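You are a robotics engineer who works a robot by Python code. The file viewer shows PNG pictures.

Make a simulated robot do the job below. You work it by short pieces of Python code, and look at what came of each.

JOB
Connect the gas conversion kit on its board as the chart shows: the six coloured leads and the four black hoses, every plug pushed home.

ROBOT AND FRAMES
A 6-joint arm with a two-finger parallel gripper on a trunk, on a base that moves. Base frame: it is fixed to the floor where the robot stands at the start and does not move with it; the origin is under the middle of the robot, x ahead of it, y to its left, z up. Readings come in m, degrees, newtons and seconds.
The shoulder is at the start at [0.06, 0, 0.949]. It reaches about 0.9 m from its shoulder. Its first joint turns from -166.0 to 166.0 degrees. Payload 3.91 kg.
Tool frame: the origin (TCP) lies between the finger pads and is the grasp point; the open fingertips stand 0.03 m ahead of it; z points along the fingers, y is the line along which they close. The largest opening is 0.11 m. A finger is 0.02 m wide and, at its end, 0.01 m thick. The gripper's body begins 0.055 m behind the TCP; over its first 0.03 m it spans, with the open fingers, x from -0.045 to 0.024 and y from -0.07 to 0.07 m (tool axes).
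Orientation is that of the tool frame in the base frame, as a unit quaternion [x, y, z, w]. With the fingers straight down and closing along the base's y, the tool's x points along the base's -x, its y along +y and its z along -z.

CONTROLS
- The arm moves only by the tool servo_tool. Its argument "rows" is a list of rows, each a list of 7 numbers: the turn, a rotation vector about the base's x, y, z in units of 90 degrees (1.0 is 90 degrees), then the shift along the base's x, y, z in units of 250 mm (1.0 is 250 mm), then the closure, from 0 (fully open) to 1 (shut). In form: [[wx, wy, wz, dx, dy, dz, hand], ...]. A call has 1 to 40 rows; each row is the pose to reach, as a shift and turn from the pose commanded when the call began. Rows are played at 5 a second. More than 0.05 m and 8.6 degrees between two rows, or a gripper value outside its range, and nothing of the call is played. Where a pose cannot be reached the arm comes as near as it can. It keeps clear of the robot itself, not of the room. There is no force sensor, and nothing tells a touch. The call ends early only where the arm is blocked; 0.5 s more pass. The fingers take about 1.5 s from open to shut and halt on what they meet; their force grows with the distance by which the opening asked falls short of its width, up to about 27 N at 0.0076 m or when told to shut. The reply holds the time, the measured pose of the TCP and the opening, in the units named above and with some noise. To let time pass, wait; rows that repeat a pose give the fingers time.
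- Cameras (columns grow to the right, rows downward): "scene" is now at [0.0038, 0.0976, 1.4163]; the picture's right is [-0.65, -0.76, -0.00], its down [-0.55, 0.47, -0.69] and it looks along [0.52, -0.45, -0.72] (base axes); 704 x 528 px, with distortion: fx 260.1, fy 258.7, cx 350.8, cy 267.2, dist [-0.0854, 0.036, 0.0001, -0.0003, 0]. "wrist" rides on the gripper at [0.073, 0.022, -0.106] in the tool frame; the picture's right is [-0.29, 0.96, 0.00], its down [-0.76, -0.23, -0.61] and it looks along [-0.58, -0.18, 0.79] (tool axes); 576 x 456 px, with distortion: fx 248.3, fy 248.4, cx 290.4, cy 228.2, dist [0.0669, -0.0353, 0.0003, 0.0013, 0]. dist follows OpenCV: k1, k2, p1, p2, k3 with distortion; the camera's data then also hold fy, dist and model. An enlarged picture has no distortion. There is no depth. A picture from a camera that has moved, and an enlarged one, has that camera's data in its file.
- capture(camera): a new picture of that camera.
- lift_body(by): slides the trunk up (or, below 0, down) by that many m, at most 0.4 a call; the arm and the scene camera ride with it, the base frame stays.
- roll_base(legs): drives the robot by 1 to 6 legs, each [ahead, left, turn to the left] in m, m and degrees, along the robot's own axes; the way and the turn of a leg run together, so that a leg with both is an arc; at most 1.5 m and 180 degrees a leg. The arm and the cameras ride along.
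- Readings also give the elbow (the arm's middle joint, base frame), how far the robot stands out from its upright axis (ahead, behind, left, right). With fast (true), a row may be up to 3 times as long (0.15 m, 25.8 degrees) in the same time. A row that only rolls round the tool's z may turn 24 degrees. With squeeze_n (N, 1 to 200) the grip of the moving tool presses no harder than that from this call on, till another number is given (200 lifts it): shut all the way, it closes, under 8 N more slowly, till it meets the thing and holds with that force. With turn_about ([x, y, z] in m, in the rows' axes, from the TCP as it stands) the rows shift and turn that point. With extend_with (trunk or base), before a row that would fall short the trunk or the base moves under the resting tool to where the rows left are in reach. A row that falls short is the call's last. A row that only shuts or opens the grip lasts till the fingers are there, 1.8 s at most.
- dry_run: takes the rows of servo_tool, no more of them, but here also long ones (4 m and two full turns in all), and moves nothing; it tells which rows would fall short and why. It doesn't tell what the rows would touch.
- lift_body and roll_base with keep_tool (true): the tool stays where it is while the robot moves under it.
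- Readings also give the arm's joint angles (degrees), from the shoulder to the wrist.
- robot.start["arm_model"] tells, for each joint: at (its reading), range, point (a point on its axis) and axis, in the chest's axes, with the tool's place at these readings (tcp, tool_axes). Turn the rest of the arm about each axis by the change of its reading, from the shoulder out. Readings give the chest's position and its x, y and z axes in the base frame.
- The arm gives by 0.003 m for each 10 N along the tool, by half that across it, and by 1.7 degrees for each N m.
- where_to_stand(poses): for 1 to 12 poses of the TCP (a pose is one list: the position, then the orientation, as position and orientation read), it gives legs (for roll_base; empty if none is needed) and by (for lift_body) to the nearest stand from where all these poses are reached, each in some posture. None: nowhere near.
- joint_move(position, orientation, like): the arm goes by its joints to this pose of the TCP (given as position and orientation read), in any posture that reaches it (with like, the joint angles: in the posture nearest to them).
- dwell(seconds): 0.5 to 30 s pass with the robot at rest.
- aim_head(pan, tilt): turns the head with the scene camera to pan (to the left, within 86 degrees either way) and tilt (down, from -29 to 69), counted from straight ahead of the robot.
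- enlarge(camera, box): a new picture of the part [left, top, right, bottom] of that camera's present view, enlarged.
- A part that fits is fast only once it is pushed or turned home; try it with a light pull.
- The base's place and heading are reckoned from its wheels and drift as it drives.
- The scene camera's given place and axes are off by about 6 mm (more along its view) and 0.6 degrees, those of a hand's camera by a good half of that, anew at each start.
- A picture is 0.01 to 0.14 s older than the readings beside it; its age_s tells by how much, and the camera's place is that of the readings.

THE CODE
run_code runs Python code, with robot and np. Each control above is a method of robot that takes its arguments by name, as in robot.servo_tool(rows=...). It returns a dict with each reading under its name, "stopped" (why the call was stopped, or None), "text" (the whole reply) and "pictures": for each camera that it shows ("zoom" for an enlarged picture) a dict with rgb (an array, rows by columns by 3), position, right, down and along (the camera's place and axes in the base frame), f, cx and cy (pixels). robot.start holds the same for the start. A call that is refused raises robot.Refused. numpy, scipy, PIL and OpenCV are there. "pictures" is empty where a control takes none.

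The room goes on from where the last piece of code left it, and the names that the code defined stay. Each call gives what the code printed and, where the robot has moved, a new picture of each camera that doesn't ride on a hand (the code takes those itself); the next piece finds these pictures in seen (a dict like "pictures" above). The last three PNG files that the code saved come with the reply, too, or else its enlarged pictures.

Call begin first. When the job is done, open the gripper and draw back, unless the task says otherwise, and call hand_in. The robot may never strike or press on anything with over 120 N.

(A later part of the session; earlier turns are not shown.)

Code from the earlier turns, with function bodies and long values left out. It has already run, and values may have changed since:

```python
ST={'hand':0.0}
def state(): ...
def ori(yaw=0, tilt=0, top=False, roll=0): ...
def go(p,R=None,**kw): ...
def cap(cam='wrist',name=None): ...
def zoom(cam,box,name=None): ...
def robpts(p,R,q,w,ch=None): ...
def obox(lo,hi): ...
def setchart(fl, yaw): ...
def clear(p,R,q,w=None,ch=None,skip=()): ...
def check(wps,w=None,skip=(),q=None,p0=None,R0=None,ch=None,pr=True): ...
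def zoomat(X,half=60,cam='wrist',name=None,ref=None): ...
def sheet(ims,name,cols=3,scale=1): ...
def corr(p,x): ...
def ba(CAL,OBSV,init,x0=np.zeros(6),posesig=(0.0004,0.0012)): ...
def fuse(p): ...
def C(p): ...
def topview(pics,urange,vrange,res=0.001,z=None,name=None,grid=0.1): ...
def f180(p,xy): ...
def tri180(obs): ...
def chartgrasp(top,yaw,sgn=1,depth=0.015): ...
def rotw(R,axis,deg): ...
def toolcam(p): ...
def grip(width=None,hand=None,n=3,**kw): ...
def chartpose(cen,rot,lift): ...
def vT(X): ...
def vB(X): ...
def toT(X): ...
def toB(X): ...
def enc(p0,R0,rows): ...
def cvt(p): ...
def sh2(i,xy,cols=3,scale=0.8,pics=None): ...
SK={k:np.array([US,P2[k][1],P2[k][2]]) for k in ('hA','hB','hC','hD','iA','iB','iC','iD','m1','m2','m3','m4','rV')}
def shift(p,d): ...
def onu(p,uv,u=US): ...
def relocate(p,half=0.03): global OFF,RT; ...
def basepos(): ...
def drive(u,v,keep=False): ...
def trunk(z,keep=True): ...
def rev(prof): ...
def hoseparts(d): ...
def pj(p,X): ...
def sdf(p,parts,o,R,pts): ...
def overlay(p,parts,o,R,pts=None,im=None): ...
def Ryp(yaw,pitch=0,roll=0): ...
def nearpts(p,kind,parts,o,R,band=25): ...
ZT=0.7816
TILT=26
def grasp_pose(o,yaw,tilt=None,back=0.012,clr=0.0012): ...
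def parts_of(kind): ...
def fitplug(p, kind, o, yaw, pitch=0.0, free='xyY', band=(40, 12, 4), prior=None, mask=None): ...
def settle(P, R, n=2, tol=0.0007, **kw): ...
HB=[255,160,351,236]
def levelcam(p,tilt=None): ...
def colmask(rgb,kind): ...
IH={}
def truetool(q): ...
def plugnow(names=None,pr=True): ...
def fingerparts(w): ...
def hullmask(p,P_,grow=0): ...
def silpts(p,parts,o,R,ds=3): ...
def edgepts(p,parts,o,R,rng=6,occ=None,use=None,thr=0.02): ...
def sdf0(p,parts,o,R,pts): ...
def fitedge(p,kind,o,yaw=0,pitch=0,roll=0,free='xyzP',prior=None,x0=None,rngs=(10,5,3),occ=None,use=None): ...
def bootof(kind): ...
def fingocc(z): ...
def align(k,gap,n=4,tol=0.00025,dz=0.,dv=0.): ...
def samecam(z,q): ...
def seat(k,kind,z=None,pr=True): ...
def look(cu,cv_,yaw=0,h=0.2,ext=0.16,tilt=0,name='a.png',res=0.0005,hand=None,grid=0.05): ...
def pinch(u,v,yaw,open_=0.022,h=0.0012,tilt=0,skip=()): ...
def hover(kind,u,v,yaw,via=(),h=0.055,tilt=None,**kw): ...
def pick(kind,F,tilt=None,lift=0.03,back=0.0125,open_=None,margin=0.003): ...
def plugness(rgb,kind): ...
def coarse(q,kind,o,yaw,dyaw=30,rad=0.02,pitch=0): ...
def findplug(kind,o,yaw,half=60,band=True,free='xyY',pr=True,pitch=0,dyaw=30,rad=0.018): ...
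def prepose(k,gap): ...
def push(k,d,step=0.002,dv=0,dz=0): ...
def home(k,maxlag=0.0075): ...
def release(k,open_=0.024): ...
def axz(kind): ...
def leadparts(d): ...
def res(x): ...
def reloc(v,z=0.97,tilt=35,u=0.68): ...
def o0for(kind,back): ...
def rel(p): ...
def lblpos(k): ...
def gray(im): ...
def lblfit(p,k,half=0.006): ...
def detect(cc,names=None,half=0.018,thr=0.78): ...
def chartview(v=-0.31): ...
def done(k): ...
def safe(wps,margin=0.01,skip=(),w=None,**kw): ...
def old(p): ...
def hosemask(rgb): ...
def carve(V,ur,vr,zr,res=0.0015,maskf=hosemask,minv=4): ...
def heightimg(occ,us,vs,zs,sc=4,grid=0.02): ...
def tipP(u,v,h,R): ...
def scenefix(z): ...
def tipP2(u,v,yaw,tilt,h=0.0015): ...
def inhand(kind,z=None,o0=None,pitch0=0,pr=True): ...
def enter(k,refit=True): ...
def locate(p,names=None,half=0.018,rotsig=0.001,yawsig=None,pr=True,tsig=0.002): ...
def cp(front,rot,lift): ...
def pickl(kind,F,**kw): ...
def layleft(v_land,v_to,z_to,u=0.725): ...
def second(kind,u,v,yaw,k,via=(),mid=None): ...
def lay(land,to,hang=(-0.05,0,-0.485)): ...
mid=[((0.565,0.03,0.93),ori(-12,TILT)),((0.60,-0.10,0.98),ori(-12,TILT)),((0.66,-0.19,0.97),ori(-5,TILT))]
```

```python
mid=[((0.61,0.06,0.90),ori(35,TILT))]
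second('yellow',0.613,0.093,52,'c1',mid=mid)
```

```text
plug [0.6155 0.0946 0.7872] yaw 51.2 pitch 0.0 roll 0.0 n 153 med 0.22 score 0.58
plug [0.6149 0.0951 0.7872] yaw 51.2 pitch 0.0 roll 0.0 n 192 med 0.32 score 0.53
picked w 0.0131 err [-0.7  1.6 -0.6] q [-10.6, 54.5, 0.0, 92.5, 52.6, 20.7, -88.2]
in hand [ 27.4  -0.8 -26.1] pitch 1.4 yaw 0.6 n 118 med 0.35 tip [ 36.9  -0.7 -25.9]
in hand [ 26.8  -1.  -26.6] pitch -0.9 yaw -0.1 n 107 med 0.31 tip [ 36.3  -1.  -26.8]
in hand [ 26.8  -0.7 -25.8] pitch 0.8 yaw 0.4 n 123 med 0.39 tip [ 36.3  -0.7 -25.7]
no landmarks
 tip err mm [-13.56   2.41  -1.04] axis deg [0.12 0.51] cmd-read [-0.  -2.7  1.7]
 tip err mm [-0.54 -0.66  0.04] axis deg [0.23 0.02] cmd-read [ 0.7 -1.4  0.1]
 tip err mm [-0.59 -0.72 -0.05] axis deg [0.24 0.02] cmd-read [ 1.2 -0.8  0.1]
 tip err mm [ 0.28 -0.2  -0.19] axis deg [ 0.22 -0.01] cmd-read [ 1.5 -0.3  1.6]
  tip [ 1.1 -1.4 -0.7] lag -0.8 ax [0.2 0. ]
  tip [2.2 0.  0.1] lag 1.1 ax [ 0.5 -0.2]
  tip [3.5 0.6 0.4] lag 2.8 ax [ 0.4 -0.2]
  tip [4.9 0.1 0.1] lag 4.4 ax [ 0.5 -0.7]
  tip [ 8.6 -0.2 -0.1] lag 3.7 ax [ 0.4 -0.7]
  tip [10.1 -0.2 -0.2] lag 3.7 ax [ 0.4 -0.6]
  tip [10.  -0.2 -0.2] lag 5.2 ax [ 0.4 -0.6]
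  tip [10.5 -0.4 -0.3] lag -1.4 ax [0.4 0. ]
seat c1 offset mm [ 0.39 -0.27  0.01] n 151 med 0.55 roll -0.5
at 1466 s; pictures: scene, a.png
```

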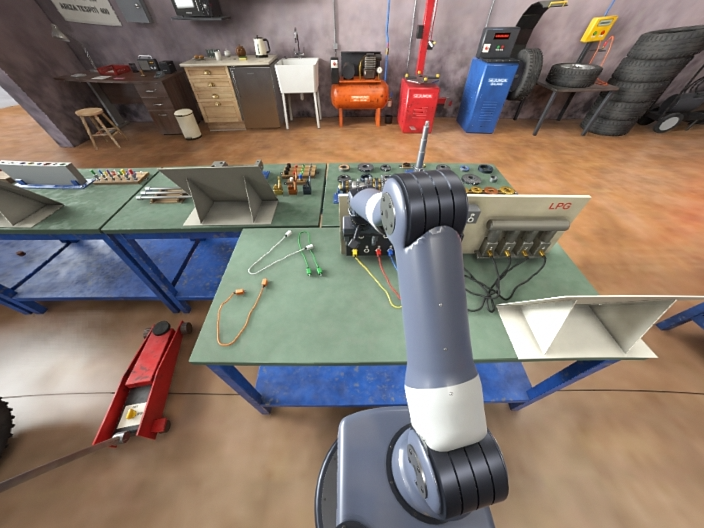

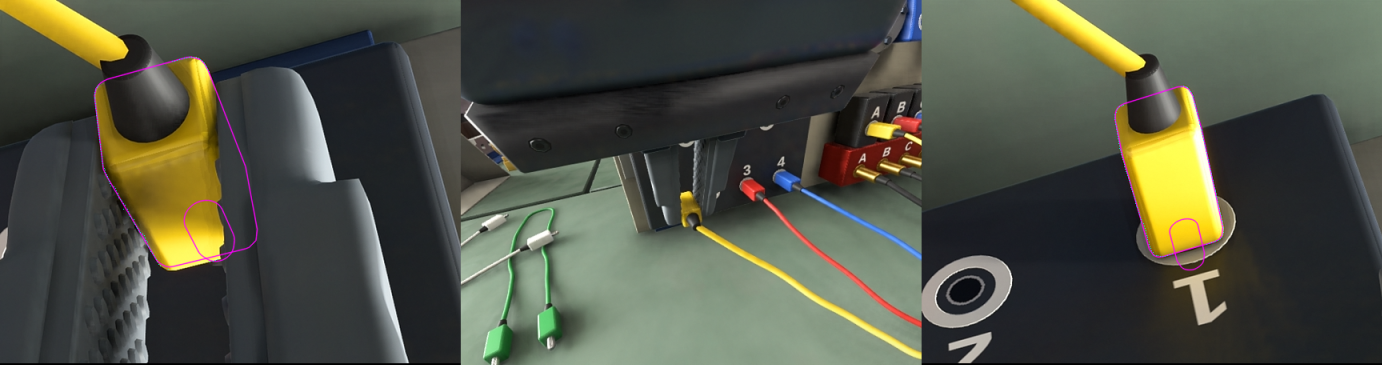

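```python
safe([((0.60,0.0,1.02),ori(0,10))],quiet=True)
drive(0.06,0.25)
p=reloc(0.0)
z,t=look(0.76,0.31,0,h=0.2,ext=0.24,tilt=20,res=0.0006,hand=0)
```

```text
base [ 0.0612  0.2455 -0.3905] None tool [0.611  0.3242 1.0196]
locate ['c2', 'cV', 'cP', 'Lc1', 'Lc2', 'Lc3', 'Lc4', 'LcV', 'LcP'] shift mm [ 1.6 -1.2 -1.2] deg [ 0.   -0.   -0.07] rms 0.12
base [ 0.063   0.2448 -0.4602]
at [0.7599 0.3079 0.9806] err mm [-0.1 -2.1 -1. ] deg [ 0.02  0.01 -0.15] w 0.11 q [-6.2, 50.6, 0.0, 59.2, -2.6, 50.3, 7.4]
at 1478 s; pictures: scene, a.png
```

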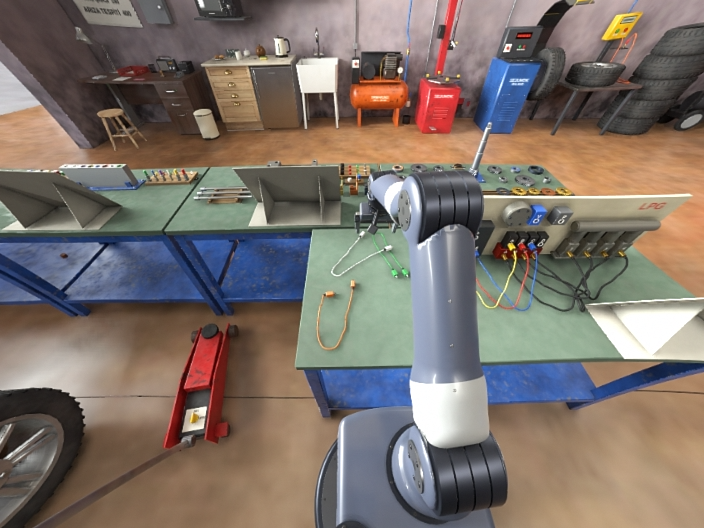

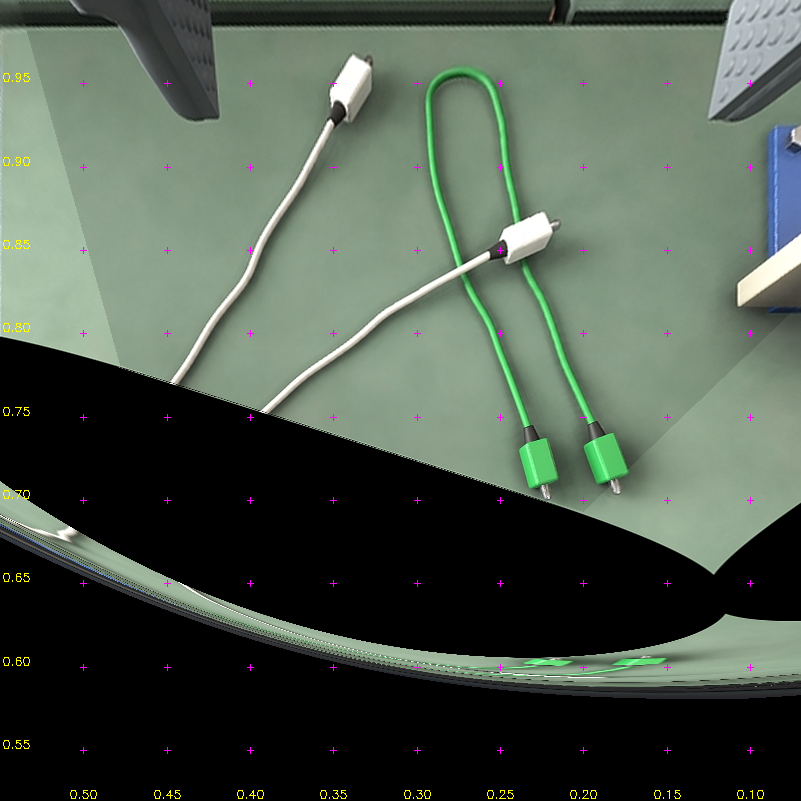

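```python
z,t=look(0.68,0.40,0,h=0.16,ext=0.14,tilt=0,res=0.0004,hand=0.2)
```

```text
at [0.6788 0.3993 0.9407] err mm [-1.2 -0.7 -0.9] deg [-0.25  0.07 -0.08] w 0.0882 q [-15.6, 53.7, 0.0, 58.3, -0.2, 68.2, 15.5]
at 1479 s; pictures: scene, a.png
```

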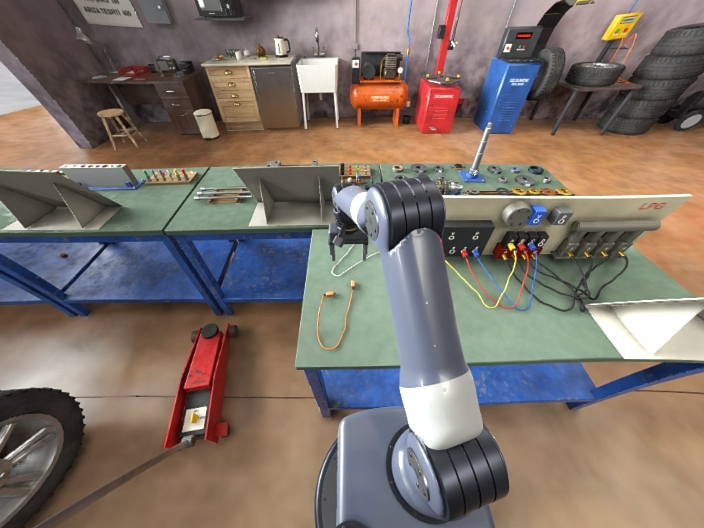

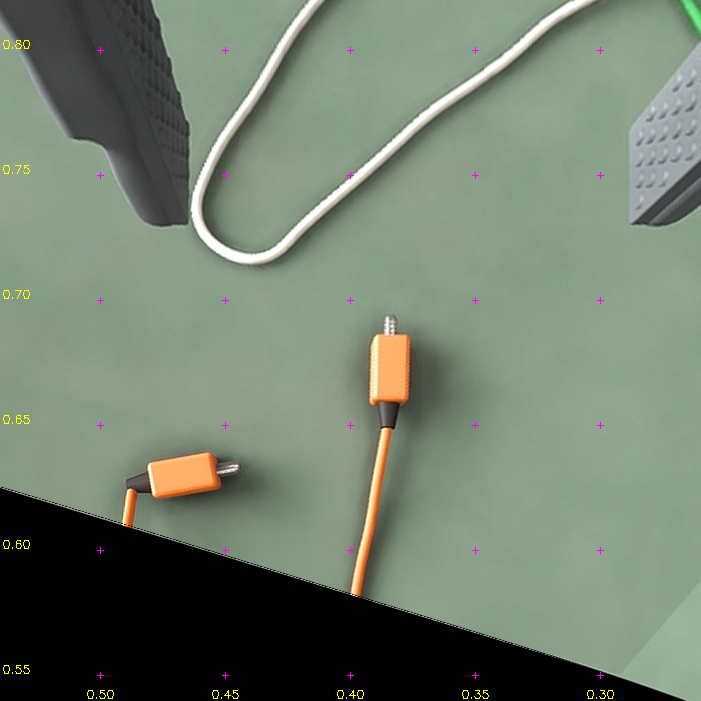

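```python
P,R=pinch(0.7205,0.452,52,open_=0.016,h=0.0003)
z0=P[2]
safe([(P+[0,0,0.02],R)],step=0.01,quiet=True,margin=-0.01)
z1=zoom('wrist',HB)
safe([((0.728,0.43,z0+0.10),R),((0.735,0.39,z0+0.19),R),((0.715,0.35,z0+0.29),ori(65,0))],step=0.012)
sheet([z1['rgb'],cap('wrist')['rgb']],'a.png',2)
```

```text
at [0.7201 0.4502 0.8717] err mm [-0.4 -1.8 -0.2] deg [-0.04  0.25  0.25] w 0.0162 q [-18.9, 68.1, 0.0, 42.7, 0.1, 69.4, -33.6]
settled err [-0.   1.   0.1] [ 0.04 -0.25 -0.  ]
pinched 0.0003 [-1.6 -0.6  2. ]
at [0.7152 0.3488 1.1028] err mm [ 0.2 -1.2  0.9] deg [-0.23  0.25  0.02] w 0.0003 q [-9.9, 50.7, 0.0, 35.3, -0.1, 94.0, -55.4]
at 1493 s; pictures: scene, a.png
```

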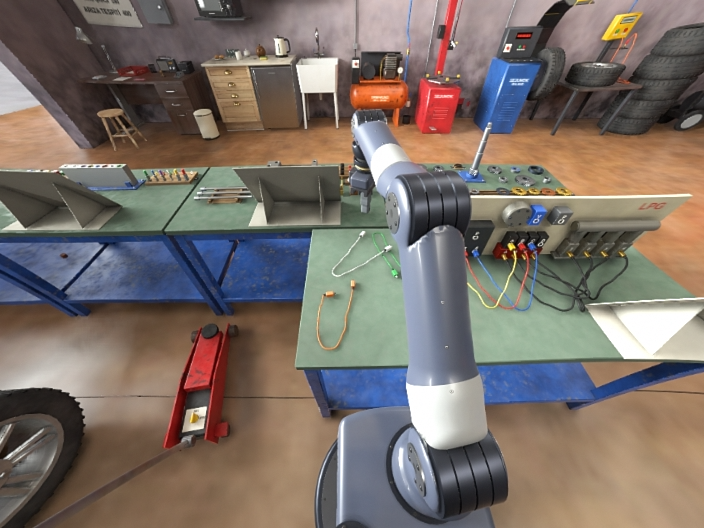

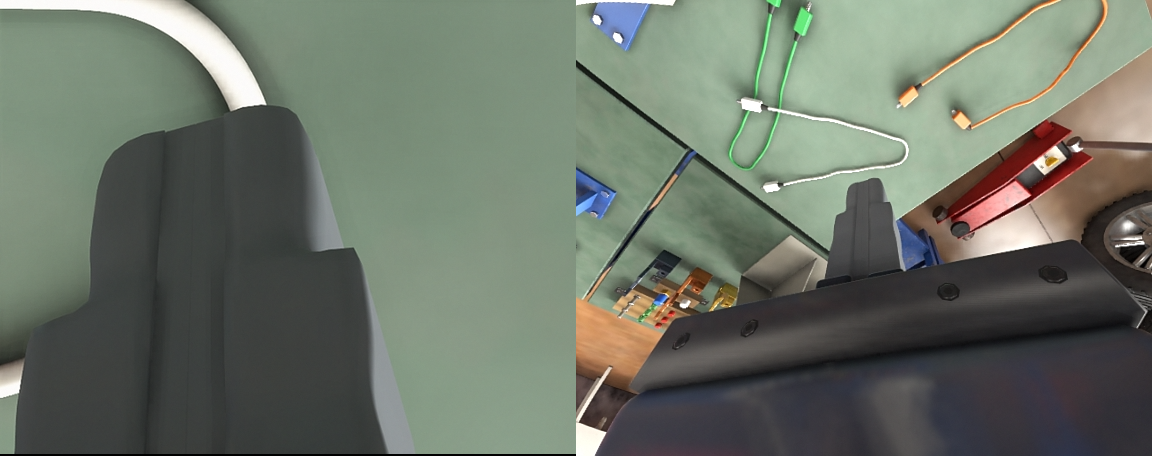

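```python
def pinch(u,v,yaw,open_=0.022,h=0.0012,tilt=0,skip=(),minw=0.0015):
    R=ori(yaw,tilt); P=np.array([u,v,ZT+h+0.01*abs(np.sin(np.radians(tilt)))])-0.03*R[:,2]
    hnd=1-open_/0.11
    safe([(P+[0,0,0.06],R)],hand=hnd,w=max(ST['w'],open_),skip=skip,quiet=True); grip(open_,n=2)
    safe([(P+[0,0,0.008],R)],step=0.02,margin=0.002,quiet=True,skip=skip); settle(P+[0,0,0.008],R,n=1)
    go(ST['pc']+[0,0,-0.008],step=0.004,quiet=True); state()
    for i in range(2):
        e=ST['p'][2]-P[2]
        if e<0.0005: break
        go(ST['pc']+[0,0,-min(e,0.002)],step=0.004,quiet=True); state()
    grip(hand=1.0,n=3); state(); print('pinched',ST['w'],np.round((ST['p']-P)*1000,1),'cmd',np.round((ST['pc']-P)*1000,1))
    if ST['w']<minw: raise RuntimeError('empty pinch')
    return P,R
safe([((0.70,0.43,0.93),ori(52,0))],hand=0.5,w=0.06,quiet=True); state()
w=cap('wrist'); z=zoomat(np.array([0.72,0.45,ZT]),90,ref=w)
t,_=topview([z,w],(0.66,0.78),(0.39,0.51),0.0002,z=ZT+0.001,grid=0.02,name='a.png')
```

```text
at 1495 s; pictures: scene, a.png
```

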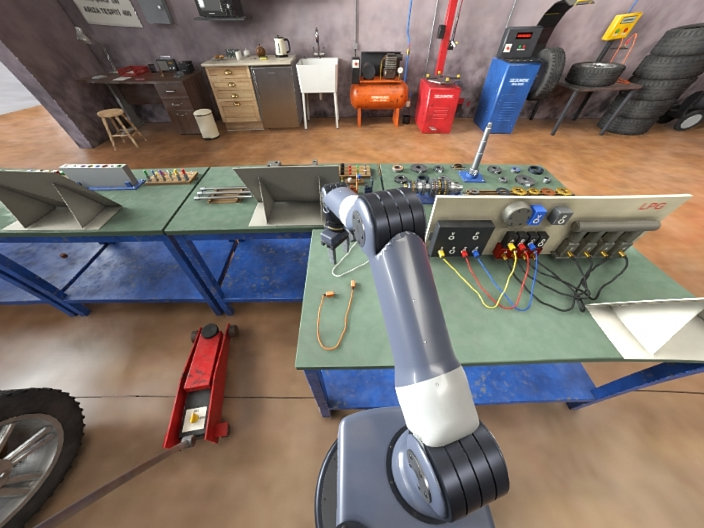

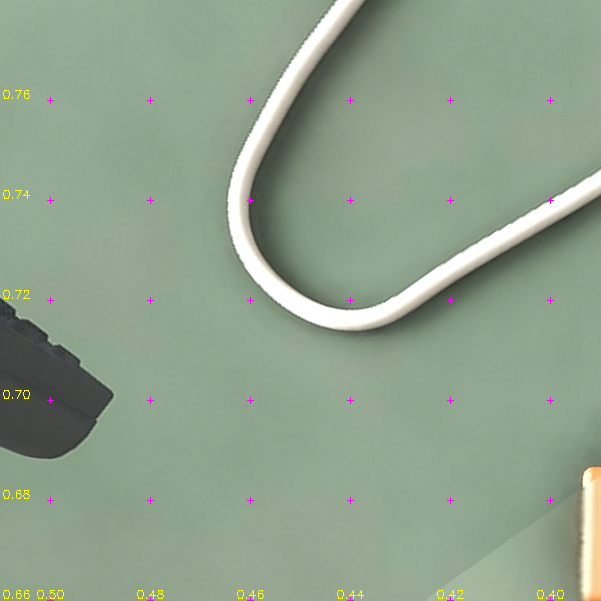

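```python
P,R=pinch(0.7225,0.4535,48,open_=0.016,h=-0.0002)
z0=P[2]
safe([(P+[0,0,0.02],R)],step=0.01,quiet=True,margin=-0.01); state(); print(ST['w'])
z1=zoom('wrist',HB)
if ST['w']>0.0015:
    safe([((0.728,0.43,z0+0.10),R),((0.735,0.39,z0+0.19),R),((0.715,0.35,z0+0.29),ori(65,0))],step=0.012)
sheet([z1['rgb'],cap('wrist')['rgb']],'a.png',2)
```

```text
settled err [ 1.3  0.1 -1.1] [-0.03 -0.16 -0.28]
pinched 0.0025 [ 2.5  0.5 -2.5] cmd [ 1.5  1.6 -1.8]
0.0025
at [0.7146 0.3461 1.1013] err mm [-0.4 -3.9 -0.1] deg [-0.32  0.01  0.02] w 0.0025 q [-9.9, 50.4, 0.0, 36.1, -0.2, 93.4, -55.4]
at 1511 s; pictures: scene, a.png
```

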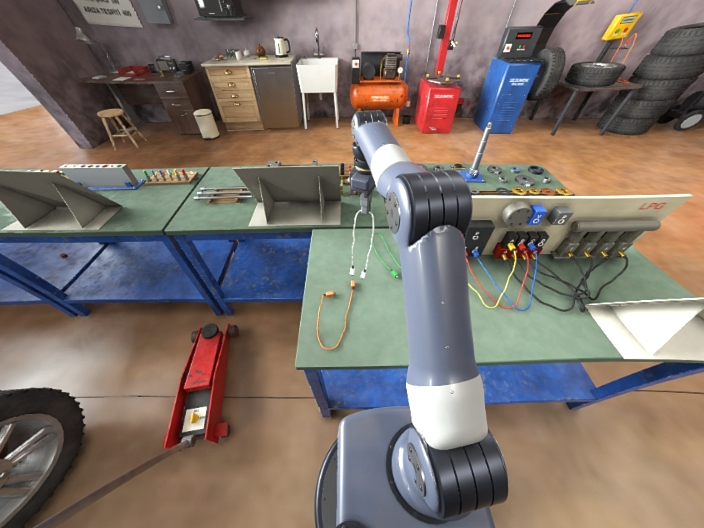

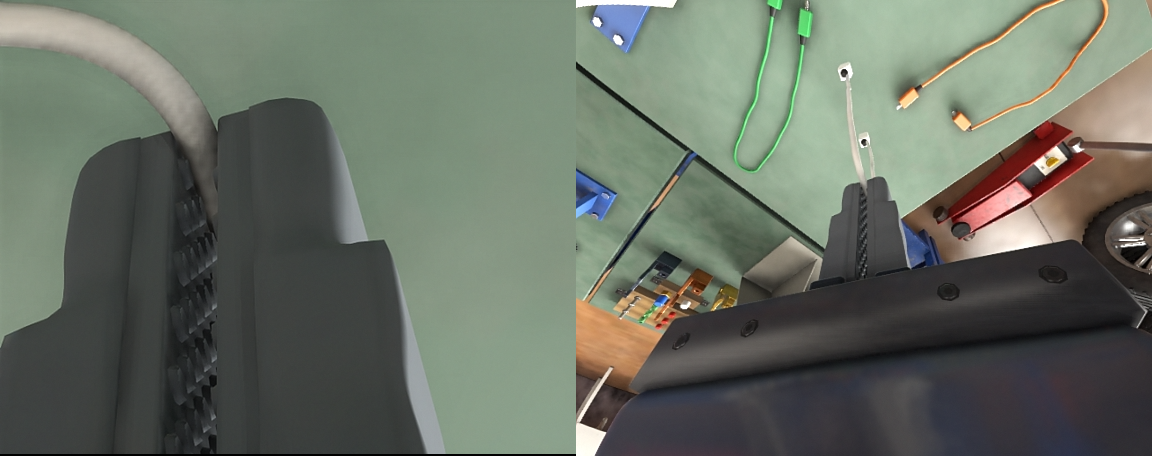

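```python
def layU(u0,v,yaw=90,u1=None,v1=None):
    R=ori(yaw,0); u1=u0-0.245 if u1 is None else u1; v1=v if v1 is None else v1
    safe([((u0,v,1.10),R)],step=0.008,astep=5,quiet=True); robot.dwell(seconds=4)
    pts=[(0,1.075),(0.08,1.05),(0.2,1.02),(0.45,0.96),(0.8,0.865),(1.0,ZT+0.03+0.004)]
    safe([((u0+s*(u1-u0),v+s*(v1-v),z),R) for s,z in pts],step=0.012,margin=0.002,quiet=True)
    grip(0.016,n=3); go(ST['pc']+[0,0,0.05],step=0.012,quiet=True); state()
layU(0.67,0.295)
z,t=look(0.66,0.25,0,h=0.22,ext=0.2,tilt=0,res=0.0005,hand=0)
```

```text
at [0.662  0.2483 0.9997] err mm [ 2.  -1.7 -1.9] deg [-0.25  0.07  0.14] w 0.1099 q [-0.4, 43.9, 0.0, 65.4, -0.2, 70.8, 0.1]
at 1537 s; pictures: scene, a.png
```

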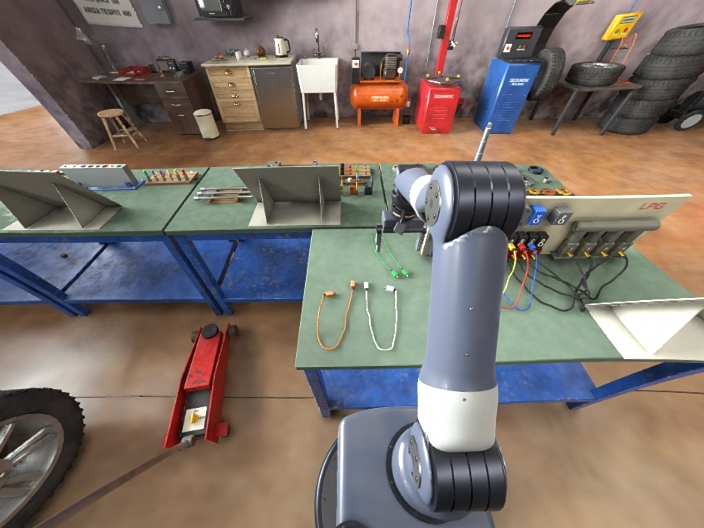

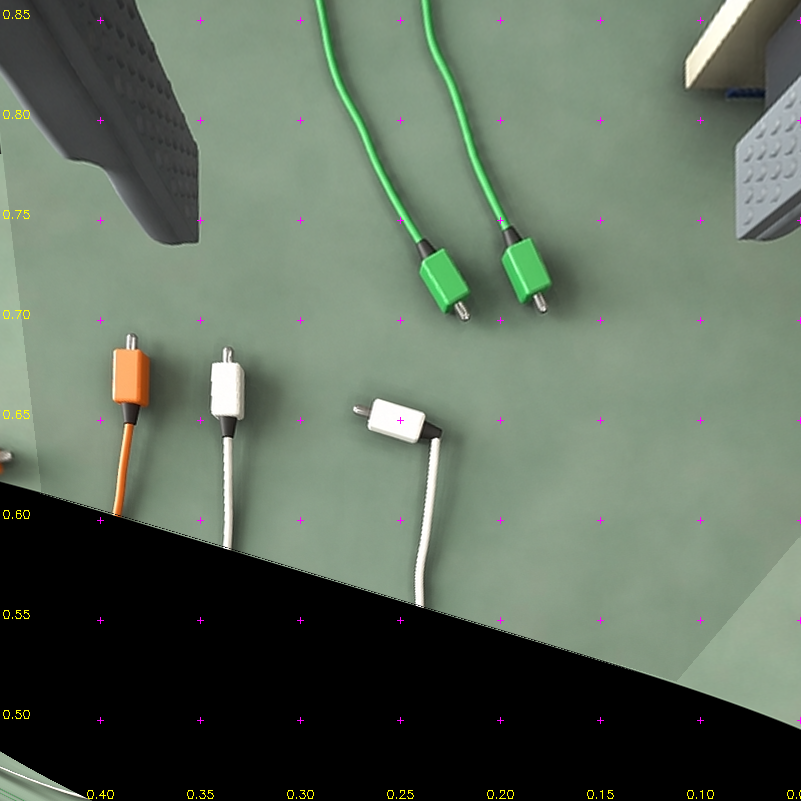

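```python
P,R=pinch(0.762,0.2265,22,open_=0.06,h=0.0,tilt=8,minw=0.003)
safe([(P+[-0.004,-0.002,0.03],R)],step=0.01,quiet=True,margin=-0.01); state(); print(ST['w'])
z1=cap('wrist')
safe([(P+[-0.07,-0.06,0.05],R),(P+[-0.16,-0.10,0.05],ori(15,0)),(P+[-0.25,-0.115,0.045],ori(10,0)),(P+[-0.25,-0.115,0.006],ori(10,0))],step=0.012,margin=0.002)
grip(0.04,n=3); go(ST['pc']+[0,0,0.06],step=0.012,quiet=True)
z,t=look(0.64,0.15,0,h=0.2,ext=0.16,tilt=0,res=0.0005,hand=0)
```

```text
settled err [-0.4 -0.8 -0.9] [-0.42 -0.32  0.1 ]
pinched 0.0058 [-1.5 -0.  -0.4] cmd [-0.4  0.4 -0.9]
0.0058
at [0.5074 0.109  0.819 ] err mm [-0.8 -0.9  0.3] deg [-0.17  0.19  0.08] w 0.0061 q [19.5, 48.7, 0.0, 98.9, -0.1, 32.4, -29.8]
at [0.6409 0.1499 0.982 ] err mm [ 0.9 -0.1  0.4] deg [ 0.11  0.02 -0.08] w 0.1097 q [10.6, 43.4, 0.0, 69.5, 0.1, 67.2, -10.9]
at 1558 s; pictures: scene, a.png
```

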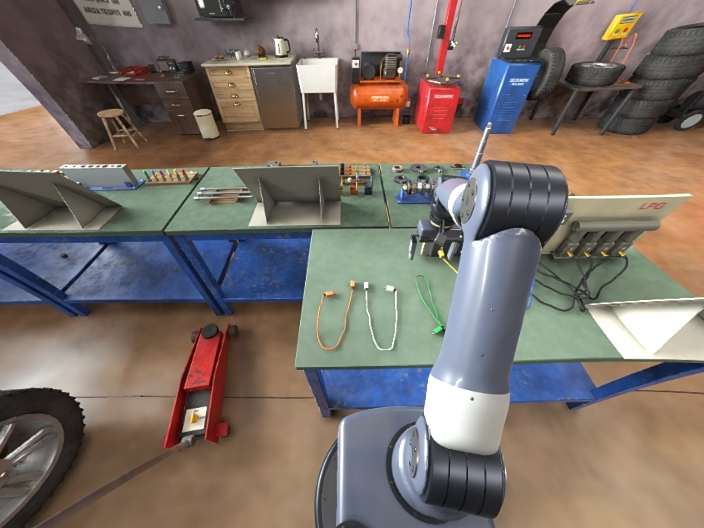

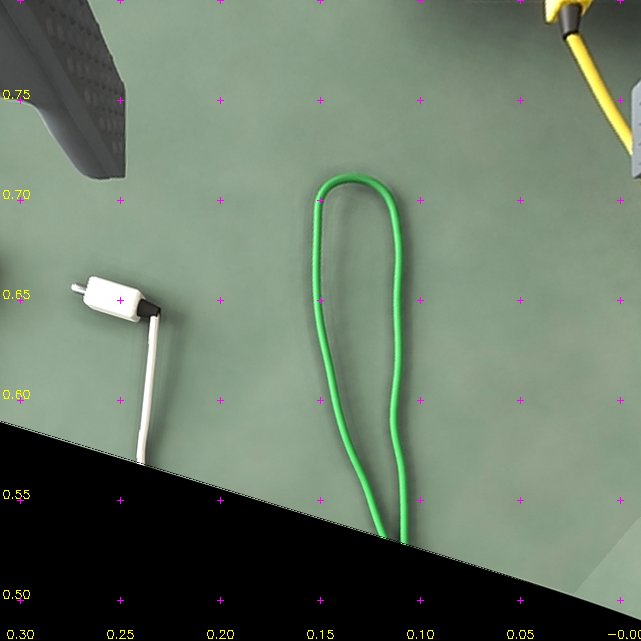

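```python
zA=z
safe([((0.70,0.135,0.90),ori(-90,0))],hand=0.5,w=0.11,quiet=True); state()
w=cap('wrist'); z=zoomat(np.array([0.70,0.13,ZT]),90,ref=w)
t1,_=topview([z,w],(0.65,0.75),(0.08,0.18),0.0002,z=ZT+0.001,grid=0.02)
t2,_=topview([zA],(0.65,0.75),(0.08,0.18),0.0002,z=ZT+0.001,grid=0.02)
sheet([t1,t2],'a.png',2)
```

```text
at 1562 s; pictures: scene, a.png
```

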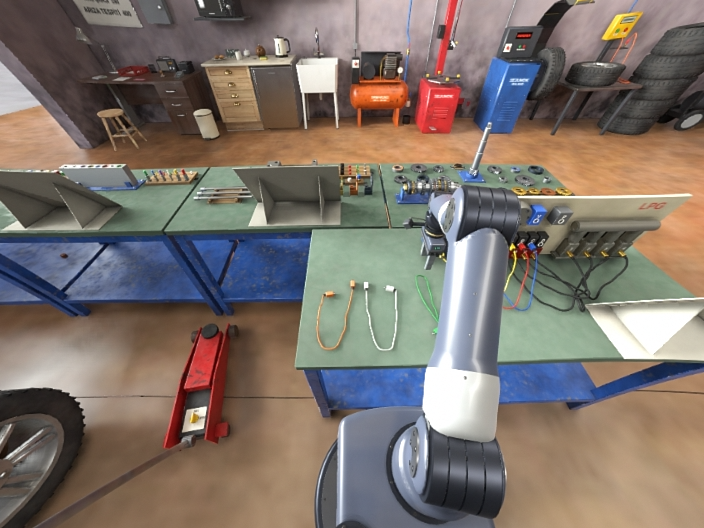

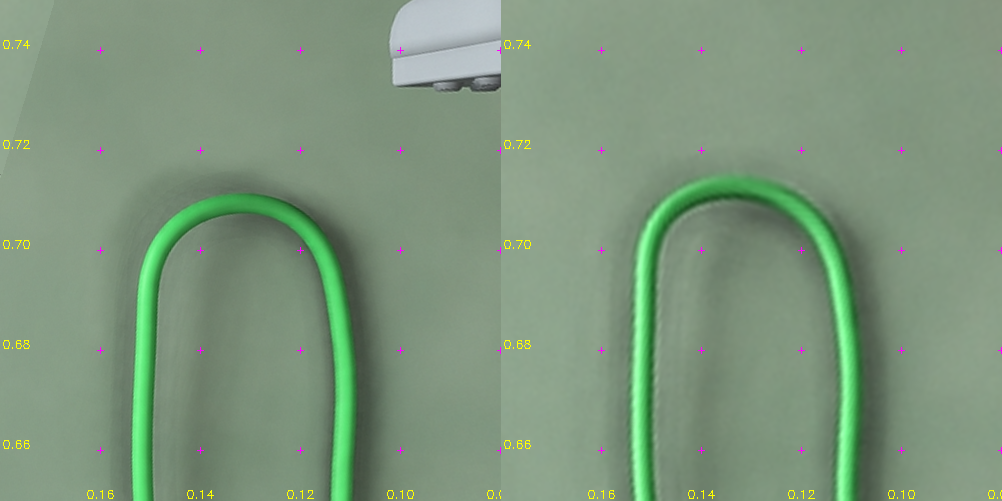

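```python
P,R=pinch(0.7095,0.1315,-90,open_=0.016,h=0.0)
z0=P[2]
safe([(P+[-0.002,0,0.02],R)],step=0.01,quiet=True,margin=-0.01); state(); print(ST['w'])
z1=zoom('wrist',HB)
if ST['w']>0.0015:
    safe([((0.68,0.13,z0+0.10),R),((0.62,0.125,z0+0.20),R),((0.55,0.12,z0+0.29),R)],step=0.012)
    robot.dwell(seconds=3)
sheet([z1['rgb'],cap('wrist')['rgb']],'a.png',2)
```

```text
settled err [-0.6  0.5 -1.9] [-0.13 -0.19 -0.11]
pinched 0.0027 [-1.5  0.4  0.1] cmd [ 0.1  2.4 -2.3]
0.0027
at [0.5495 0.1193 1.1034] err mm [-0.5 -0.7  1.8] deg [ 0.2   0.28 -0.11] w 0.0027 q [16.7, 24.4, 0.0, 77.1, 0.1, 78.8, 73.0]
at 1580 s; pictures: scene, a.png
```

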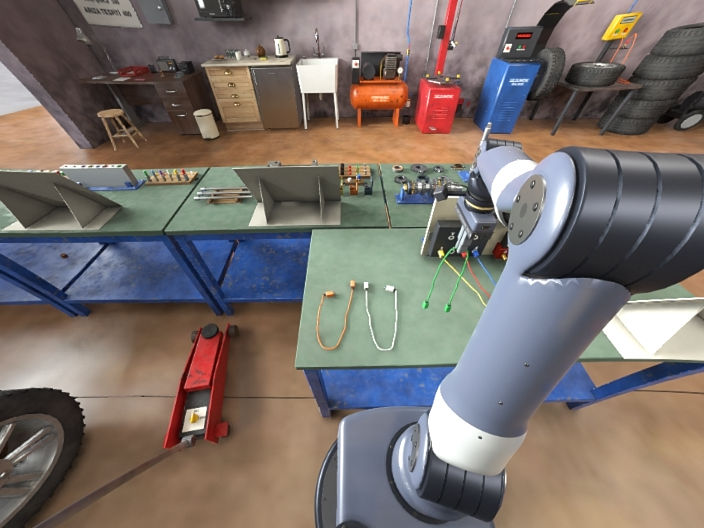

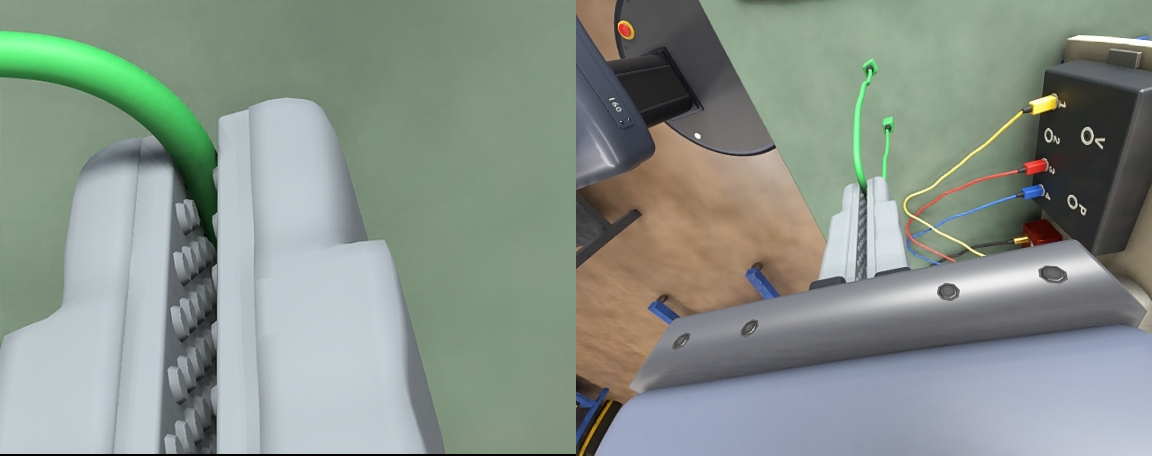

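```python
layU(0.66,0.10,yaw=-90,v1=0.105)
z,t=look(0.61,0.11,0,h=0.2,ext=0.14,tilt=0,res=0.0004,hand=0)
```

```text
at [0.6101 0.11   0.9811] err mm [ 0.1  0.  -0.5] deg [-0.27  0.19 -0.31] w 0.1098 q [15.5, 40.7, 0.0, 74.4, -0.3, 65.0, -15.4]
at 1607 s; pictures: scene, a.png
```

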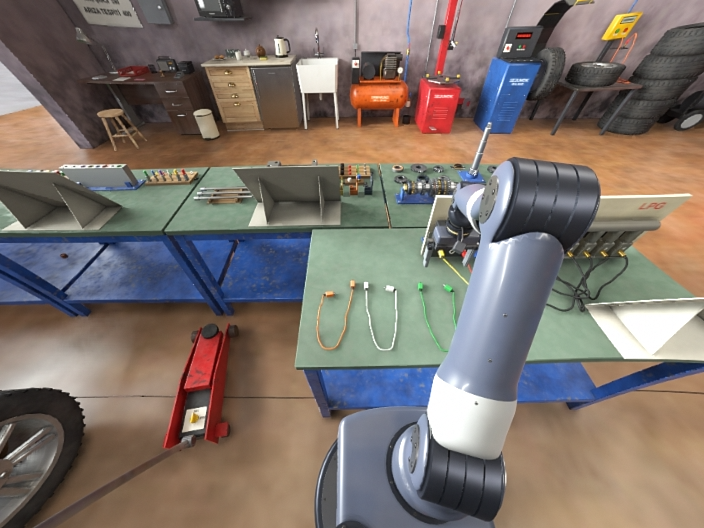

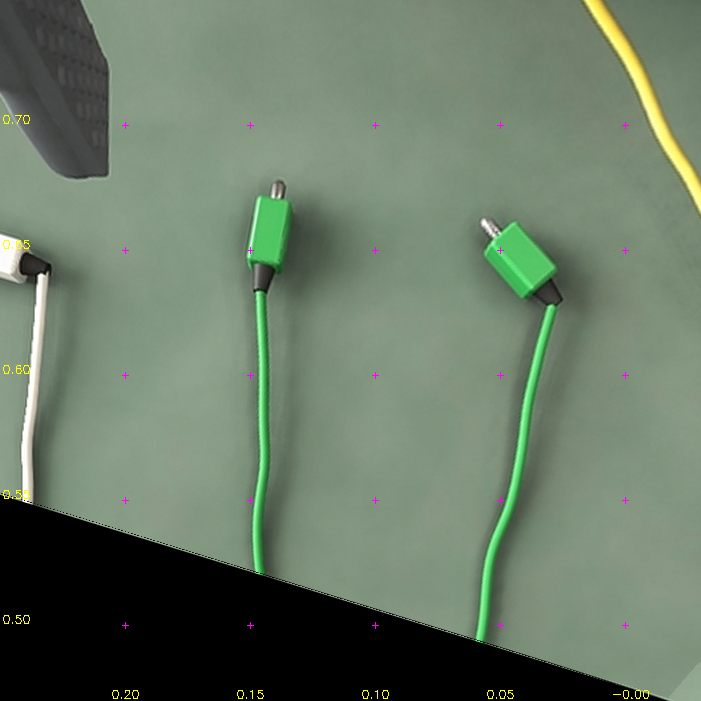

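```python
safe([((0.60,0.25,1.05),ori(0,10))],quiet=True)
drive(0.05,-0.07)
p=reloc(-0.02,z=0.98)
F=hover('green',0.656,0.05,45)
sheet([F['im'],cap('wrist')['rgb']],'a.png',2)
```

```text
base [ 0.0525 -0.0714 -0.7602] None tool [ 0.5887 -0.0734  1.0506]
locate ['c2', 'cV', 'cP', 'LhA', 'LiA', 'Lc1', 'Lc2', 'Lc3', 'Lc4', 'LcV', 'LcP'] shift mm [-2.3 -0.5 -0.5] deg [-0.02 -0.    0.02] rms 0.24
base [ 0.0503 -0.072  -0.639 ]
plug [0.6557 0.0524 0.7872] yaw 41.3 pitch 0.0 roll 0.0 n 153 med 0.15 score 0.60
at 1615 s; pictures: scene, a.png
```

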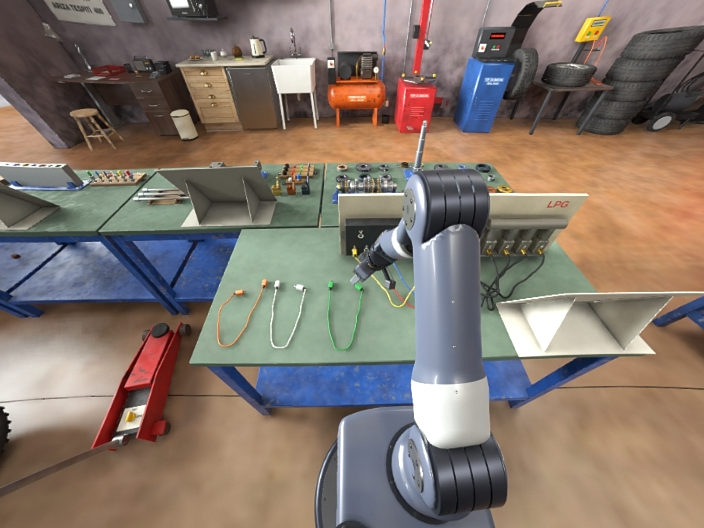

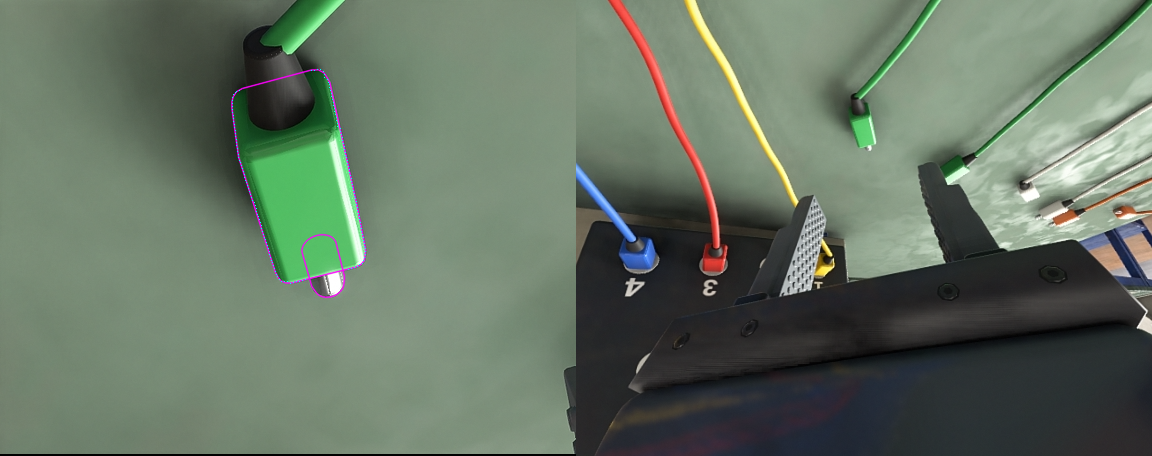

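```python
Fa=pickl('green',F)
safe([((0.61,0.03,0.95),ori(30,TILT)),((0.59,-0.02,1.10),ori(10,TILT)),((0.60,-0.15,1.11),ori(0,TILT)),((0.65,-0.28,1.04),ori(0,TILT)),((0.695,SK['iD'][1],SK['iD'][2]+0.062),ori(0,TILT))],step=0.015,astep=6)
Fb=inhand('green'); w=cap('wrist')
sheet([Fa['im'],Fb['im'],w['rgb'][::-1,::-1]],'a.png',3,0.8)
```

```text
plug [0.656  0.052  0.7872] yaw 41.2 pitch 0.0 roll 0.0 n 186 med 0.19 score 0.55
picked w 0.0129 err [ 0.2  1.9 -0.1] q [-6.2, 56.2, 0.0, 87.6, 46.7, 20.8, -77.7]
in hand [ 26.6  -0.7 -27.3] pitch 0.3 yaw 0.3 n 121 med 0.28 tip [ 36.1  -0.7 -27.3]
at [ 0.6952 -0.3236  0.9416] err mm [ 0.2 -2.1 -0.1] deg [ 0.14 -0.16 -0.09] w 0.0129 q [26.4, 52.5, 0.0, 64.9, 18.0, 40.5, -38.5]
in hand [ 26.3  -0.5 -27.2] pitch 0.3 yaw 0.8 n 125 med 0.47 tip [ 35.8  -0.3 -27.1]
at 1633 s; pictures: scene, a.png
```

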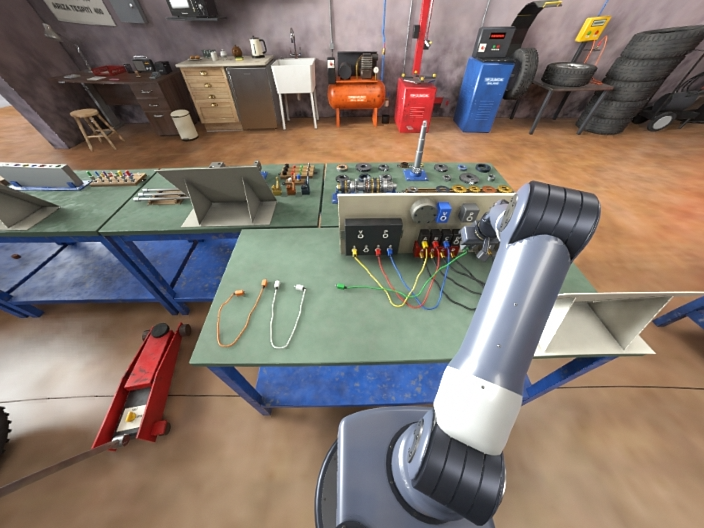

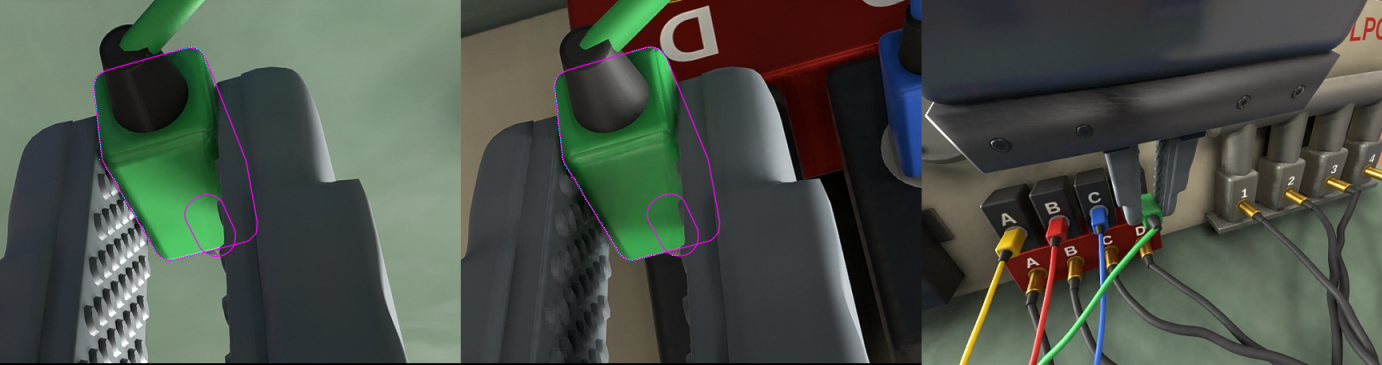

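```python
def fixy():
    R0=ori(0,TILT); o=R0@IH['o']; ax=R0@IH['ax']; o[1]=-0.0008; ax[1]=0; ax/=np.linalg.norm(ax); IH['o']=R0.T@o; IH['ax']=R0.T@ax
def plugin(k,maxlag=0.0078):
    P,R=prepose(k,0.018); safe([(P,R)],step=0.015,quiet=True,margin=0.008); state()
    inhand(IH['kind'],o0=IH['F']['o'],pitch0=IH['F']['pitch']); fixy()
    enter(k,refit=False); home(k,maxlag=maxlag); zb=zoom('wrist',HB)
    if ST['depth']<IH['Lp']-0.002:
        sheet([IH['F']['im'],ST['za']['rgb'],zb['rgb']],'a.png',3,0.8); raise RuntimeError('not home')
    F=release(k); done(k)
    sheet([ST['za']['rgb'],zb['rgb'],F['im']],'a.png',3,0.8)
plugin('iD')
```

```text
in hand [ 25.9  -0.6 -26.9] pitch 0.0 yaw 0.4 n 125 med 0.14 tip [ 35.4  -0.5 -26.9]
locate ['LhB', 'LhC', 'LiB', 'LiC', 'Lm1'] shift mm [-0.3 -0.1  0.1] deg [-0.01  0.    0.01] rms 0.29
 tip err mm [-12.82  -1.26  -1.18] axis deg [-0.05  0.15] cmd-read [-0.4  0.9  1.4]
 tip err mm [-0.23 -0.38  0.4 ] axis deg [-0.02  0.13] cmd-read [-0.3  1.3  0.4]
  tip [-0.2 -0.2  0.3] lag -0.0 ax [-0.1  0.1]
  tip [ 1.7 -0.2  0.3] lag 1.0 ax [-0.3 -0.1]
  tip [ 3.4 -0.2  0.4] lag 2.4 ax [-0.3 -0.3]
  tip [ 4.3 -0.3  0.5] lag 4.5 ax [-0.1 -0.6]
  tip [ 7.3 -0.3  0.5] lag 4.4 ax [-0.1 -0.6]
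  tip [ 8.9 -0.3  0.5] lag 4.4 ax [-0.1 -0.6]
  tip [ 9.1 -0.2  0.4] lag 5.7 ax [-0.2 -0.8]
  tip [ 9.1 -0.2  0.4] lag -1.0 ax [-0.2  0. ]
seat iD offset mm [ 0.27 -0.03  0.03] n 151 med 0.36 roll -0.2
at 1652 s; pictures: scene, a.png
```

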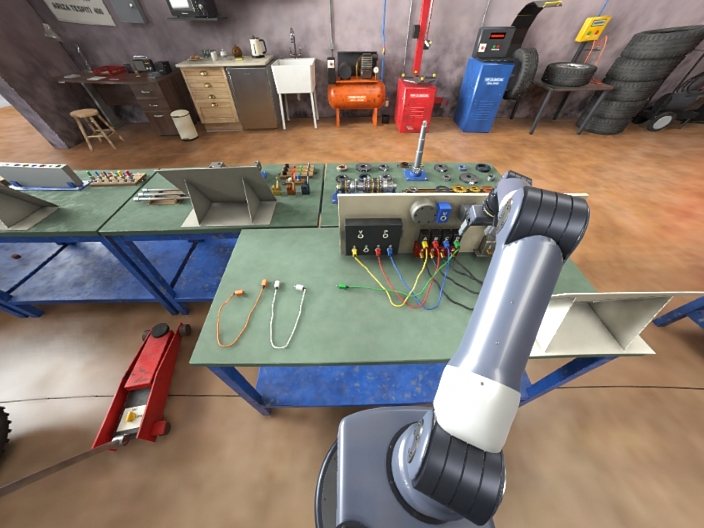

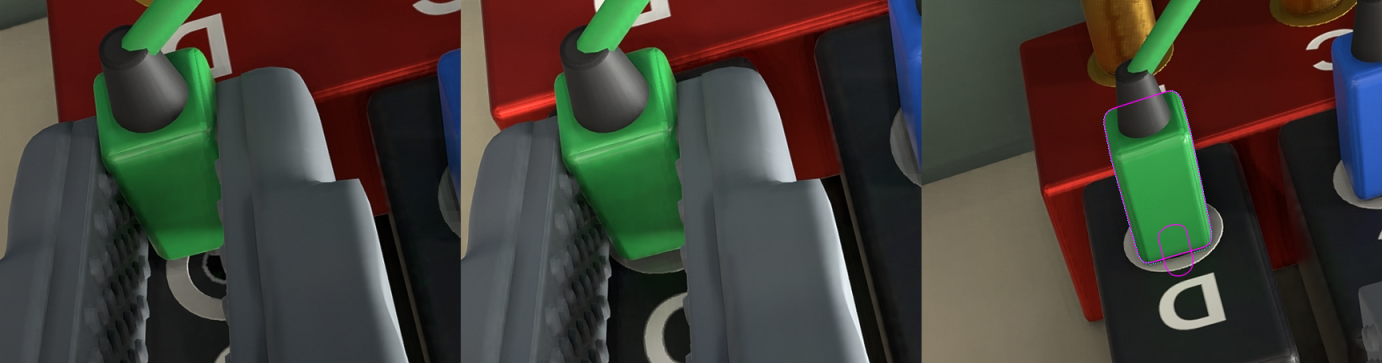

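```python
safe([((0.64,-0.25,1.04),ori(0,15))],quiet=True)
z,t=look(0.61,0.07,0,h=0.2,ext=0.14,res=0.0004)
```

```text
at [0.6101 0.0697 0.9826] err mm [ 0.1 -0.3  1. ] deg [ 0.   -0.   -0.17] w 0.0776 q [-16.0, 42.5, 0.0, 71.2, 0.0, 66.3, 15.7]
at 1656 s; pictures: scene, a.png
```

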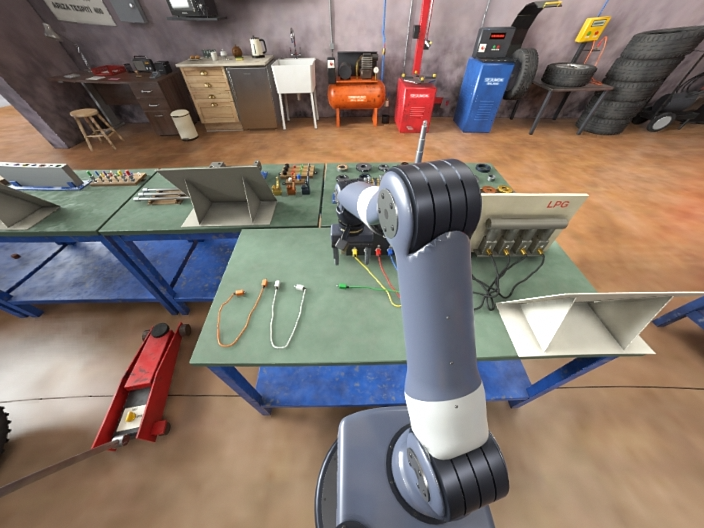

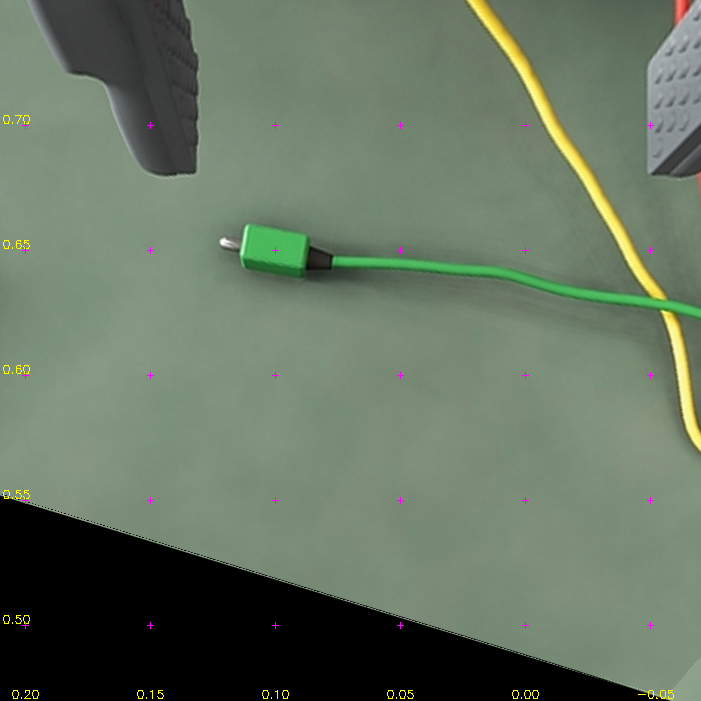

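```python
F=hover('green',0.651,0.113,83,via=[((0.62,0.07,0.95),ori(60,15))])
Pg,Rg=grasp_pose(F['o'],F['yaw'],None,0.014); check([(Pg,Rg)],w=0.027)
sheet([F['im'],cap('wrist')['rgb']],'a.png',2)
```

```text
plug [0.6525 0.1145 0.7872] yaw 79.2 pitch 0.0 roll 0.0 n 146 med 0.34 score 0.18
sim ok maxerr 0.0000 min [ -8.  56.   0.  72.  34.  43. -99.] max [ -8.  62.   0.  73.  38.  50. -98.] end [ -8.  62.   0.  73.  38.  43. -99.] maxstep 3.0
  clear mm [('fing-table', 1), ('body-plugc1', 31), ('body-ctrl', 54), ('body-plugc3', 58)]
at 1660 s; pictures: scene, a.png
```

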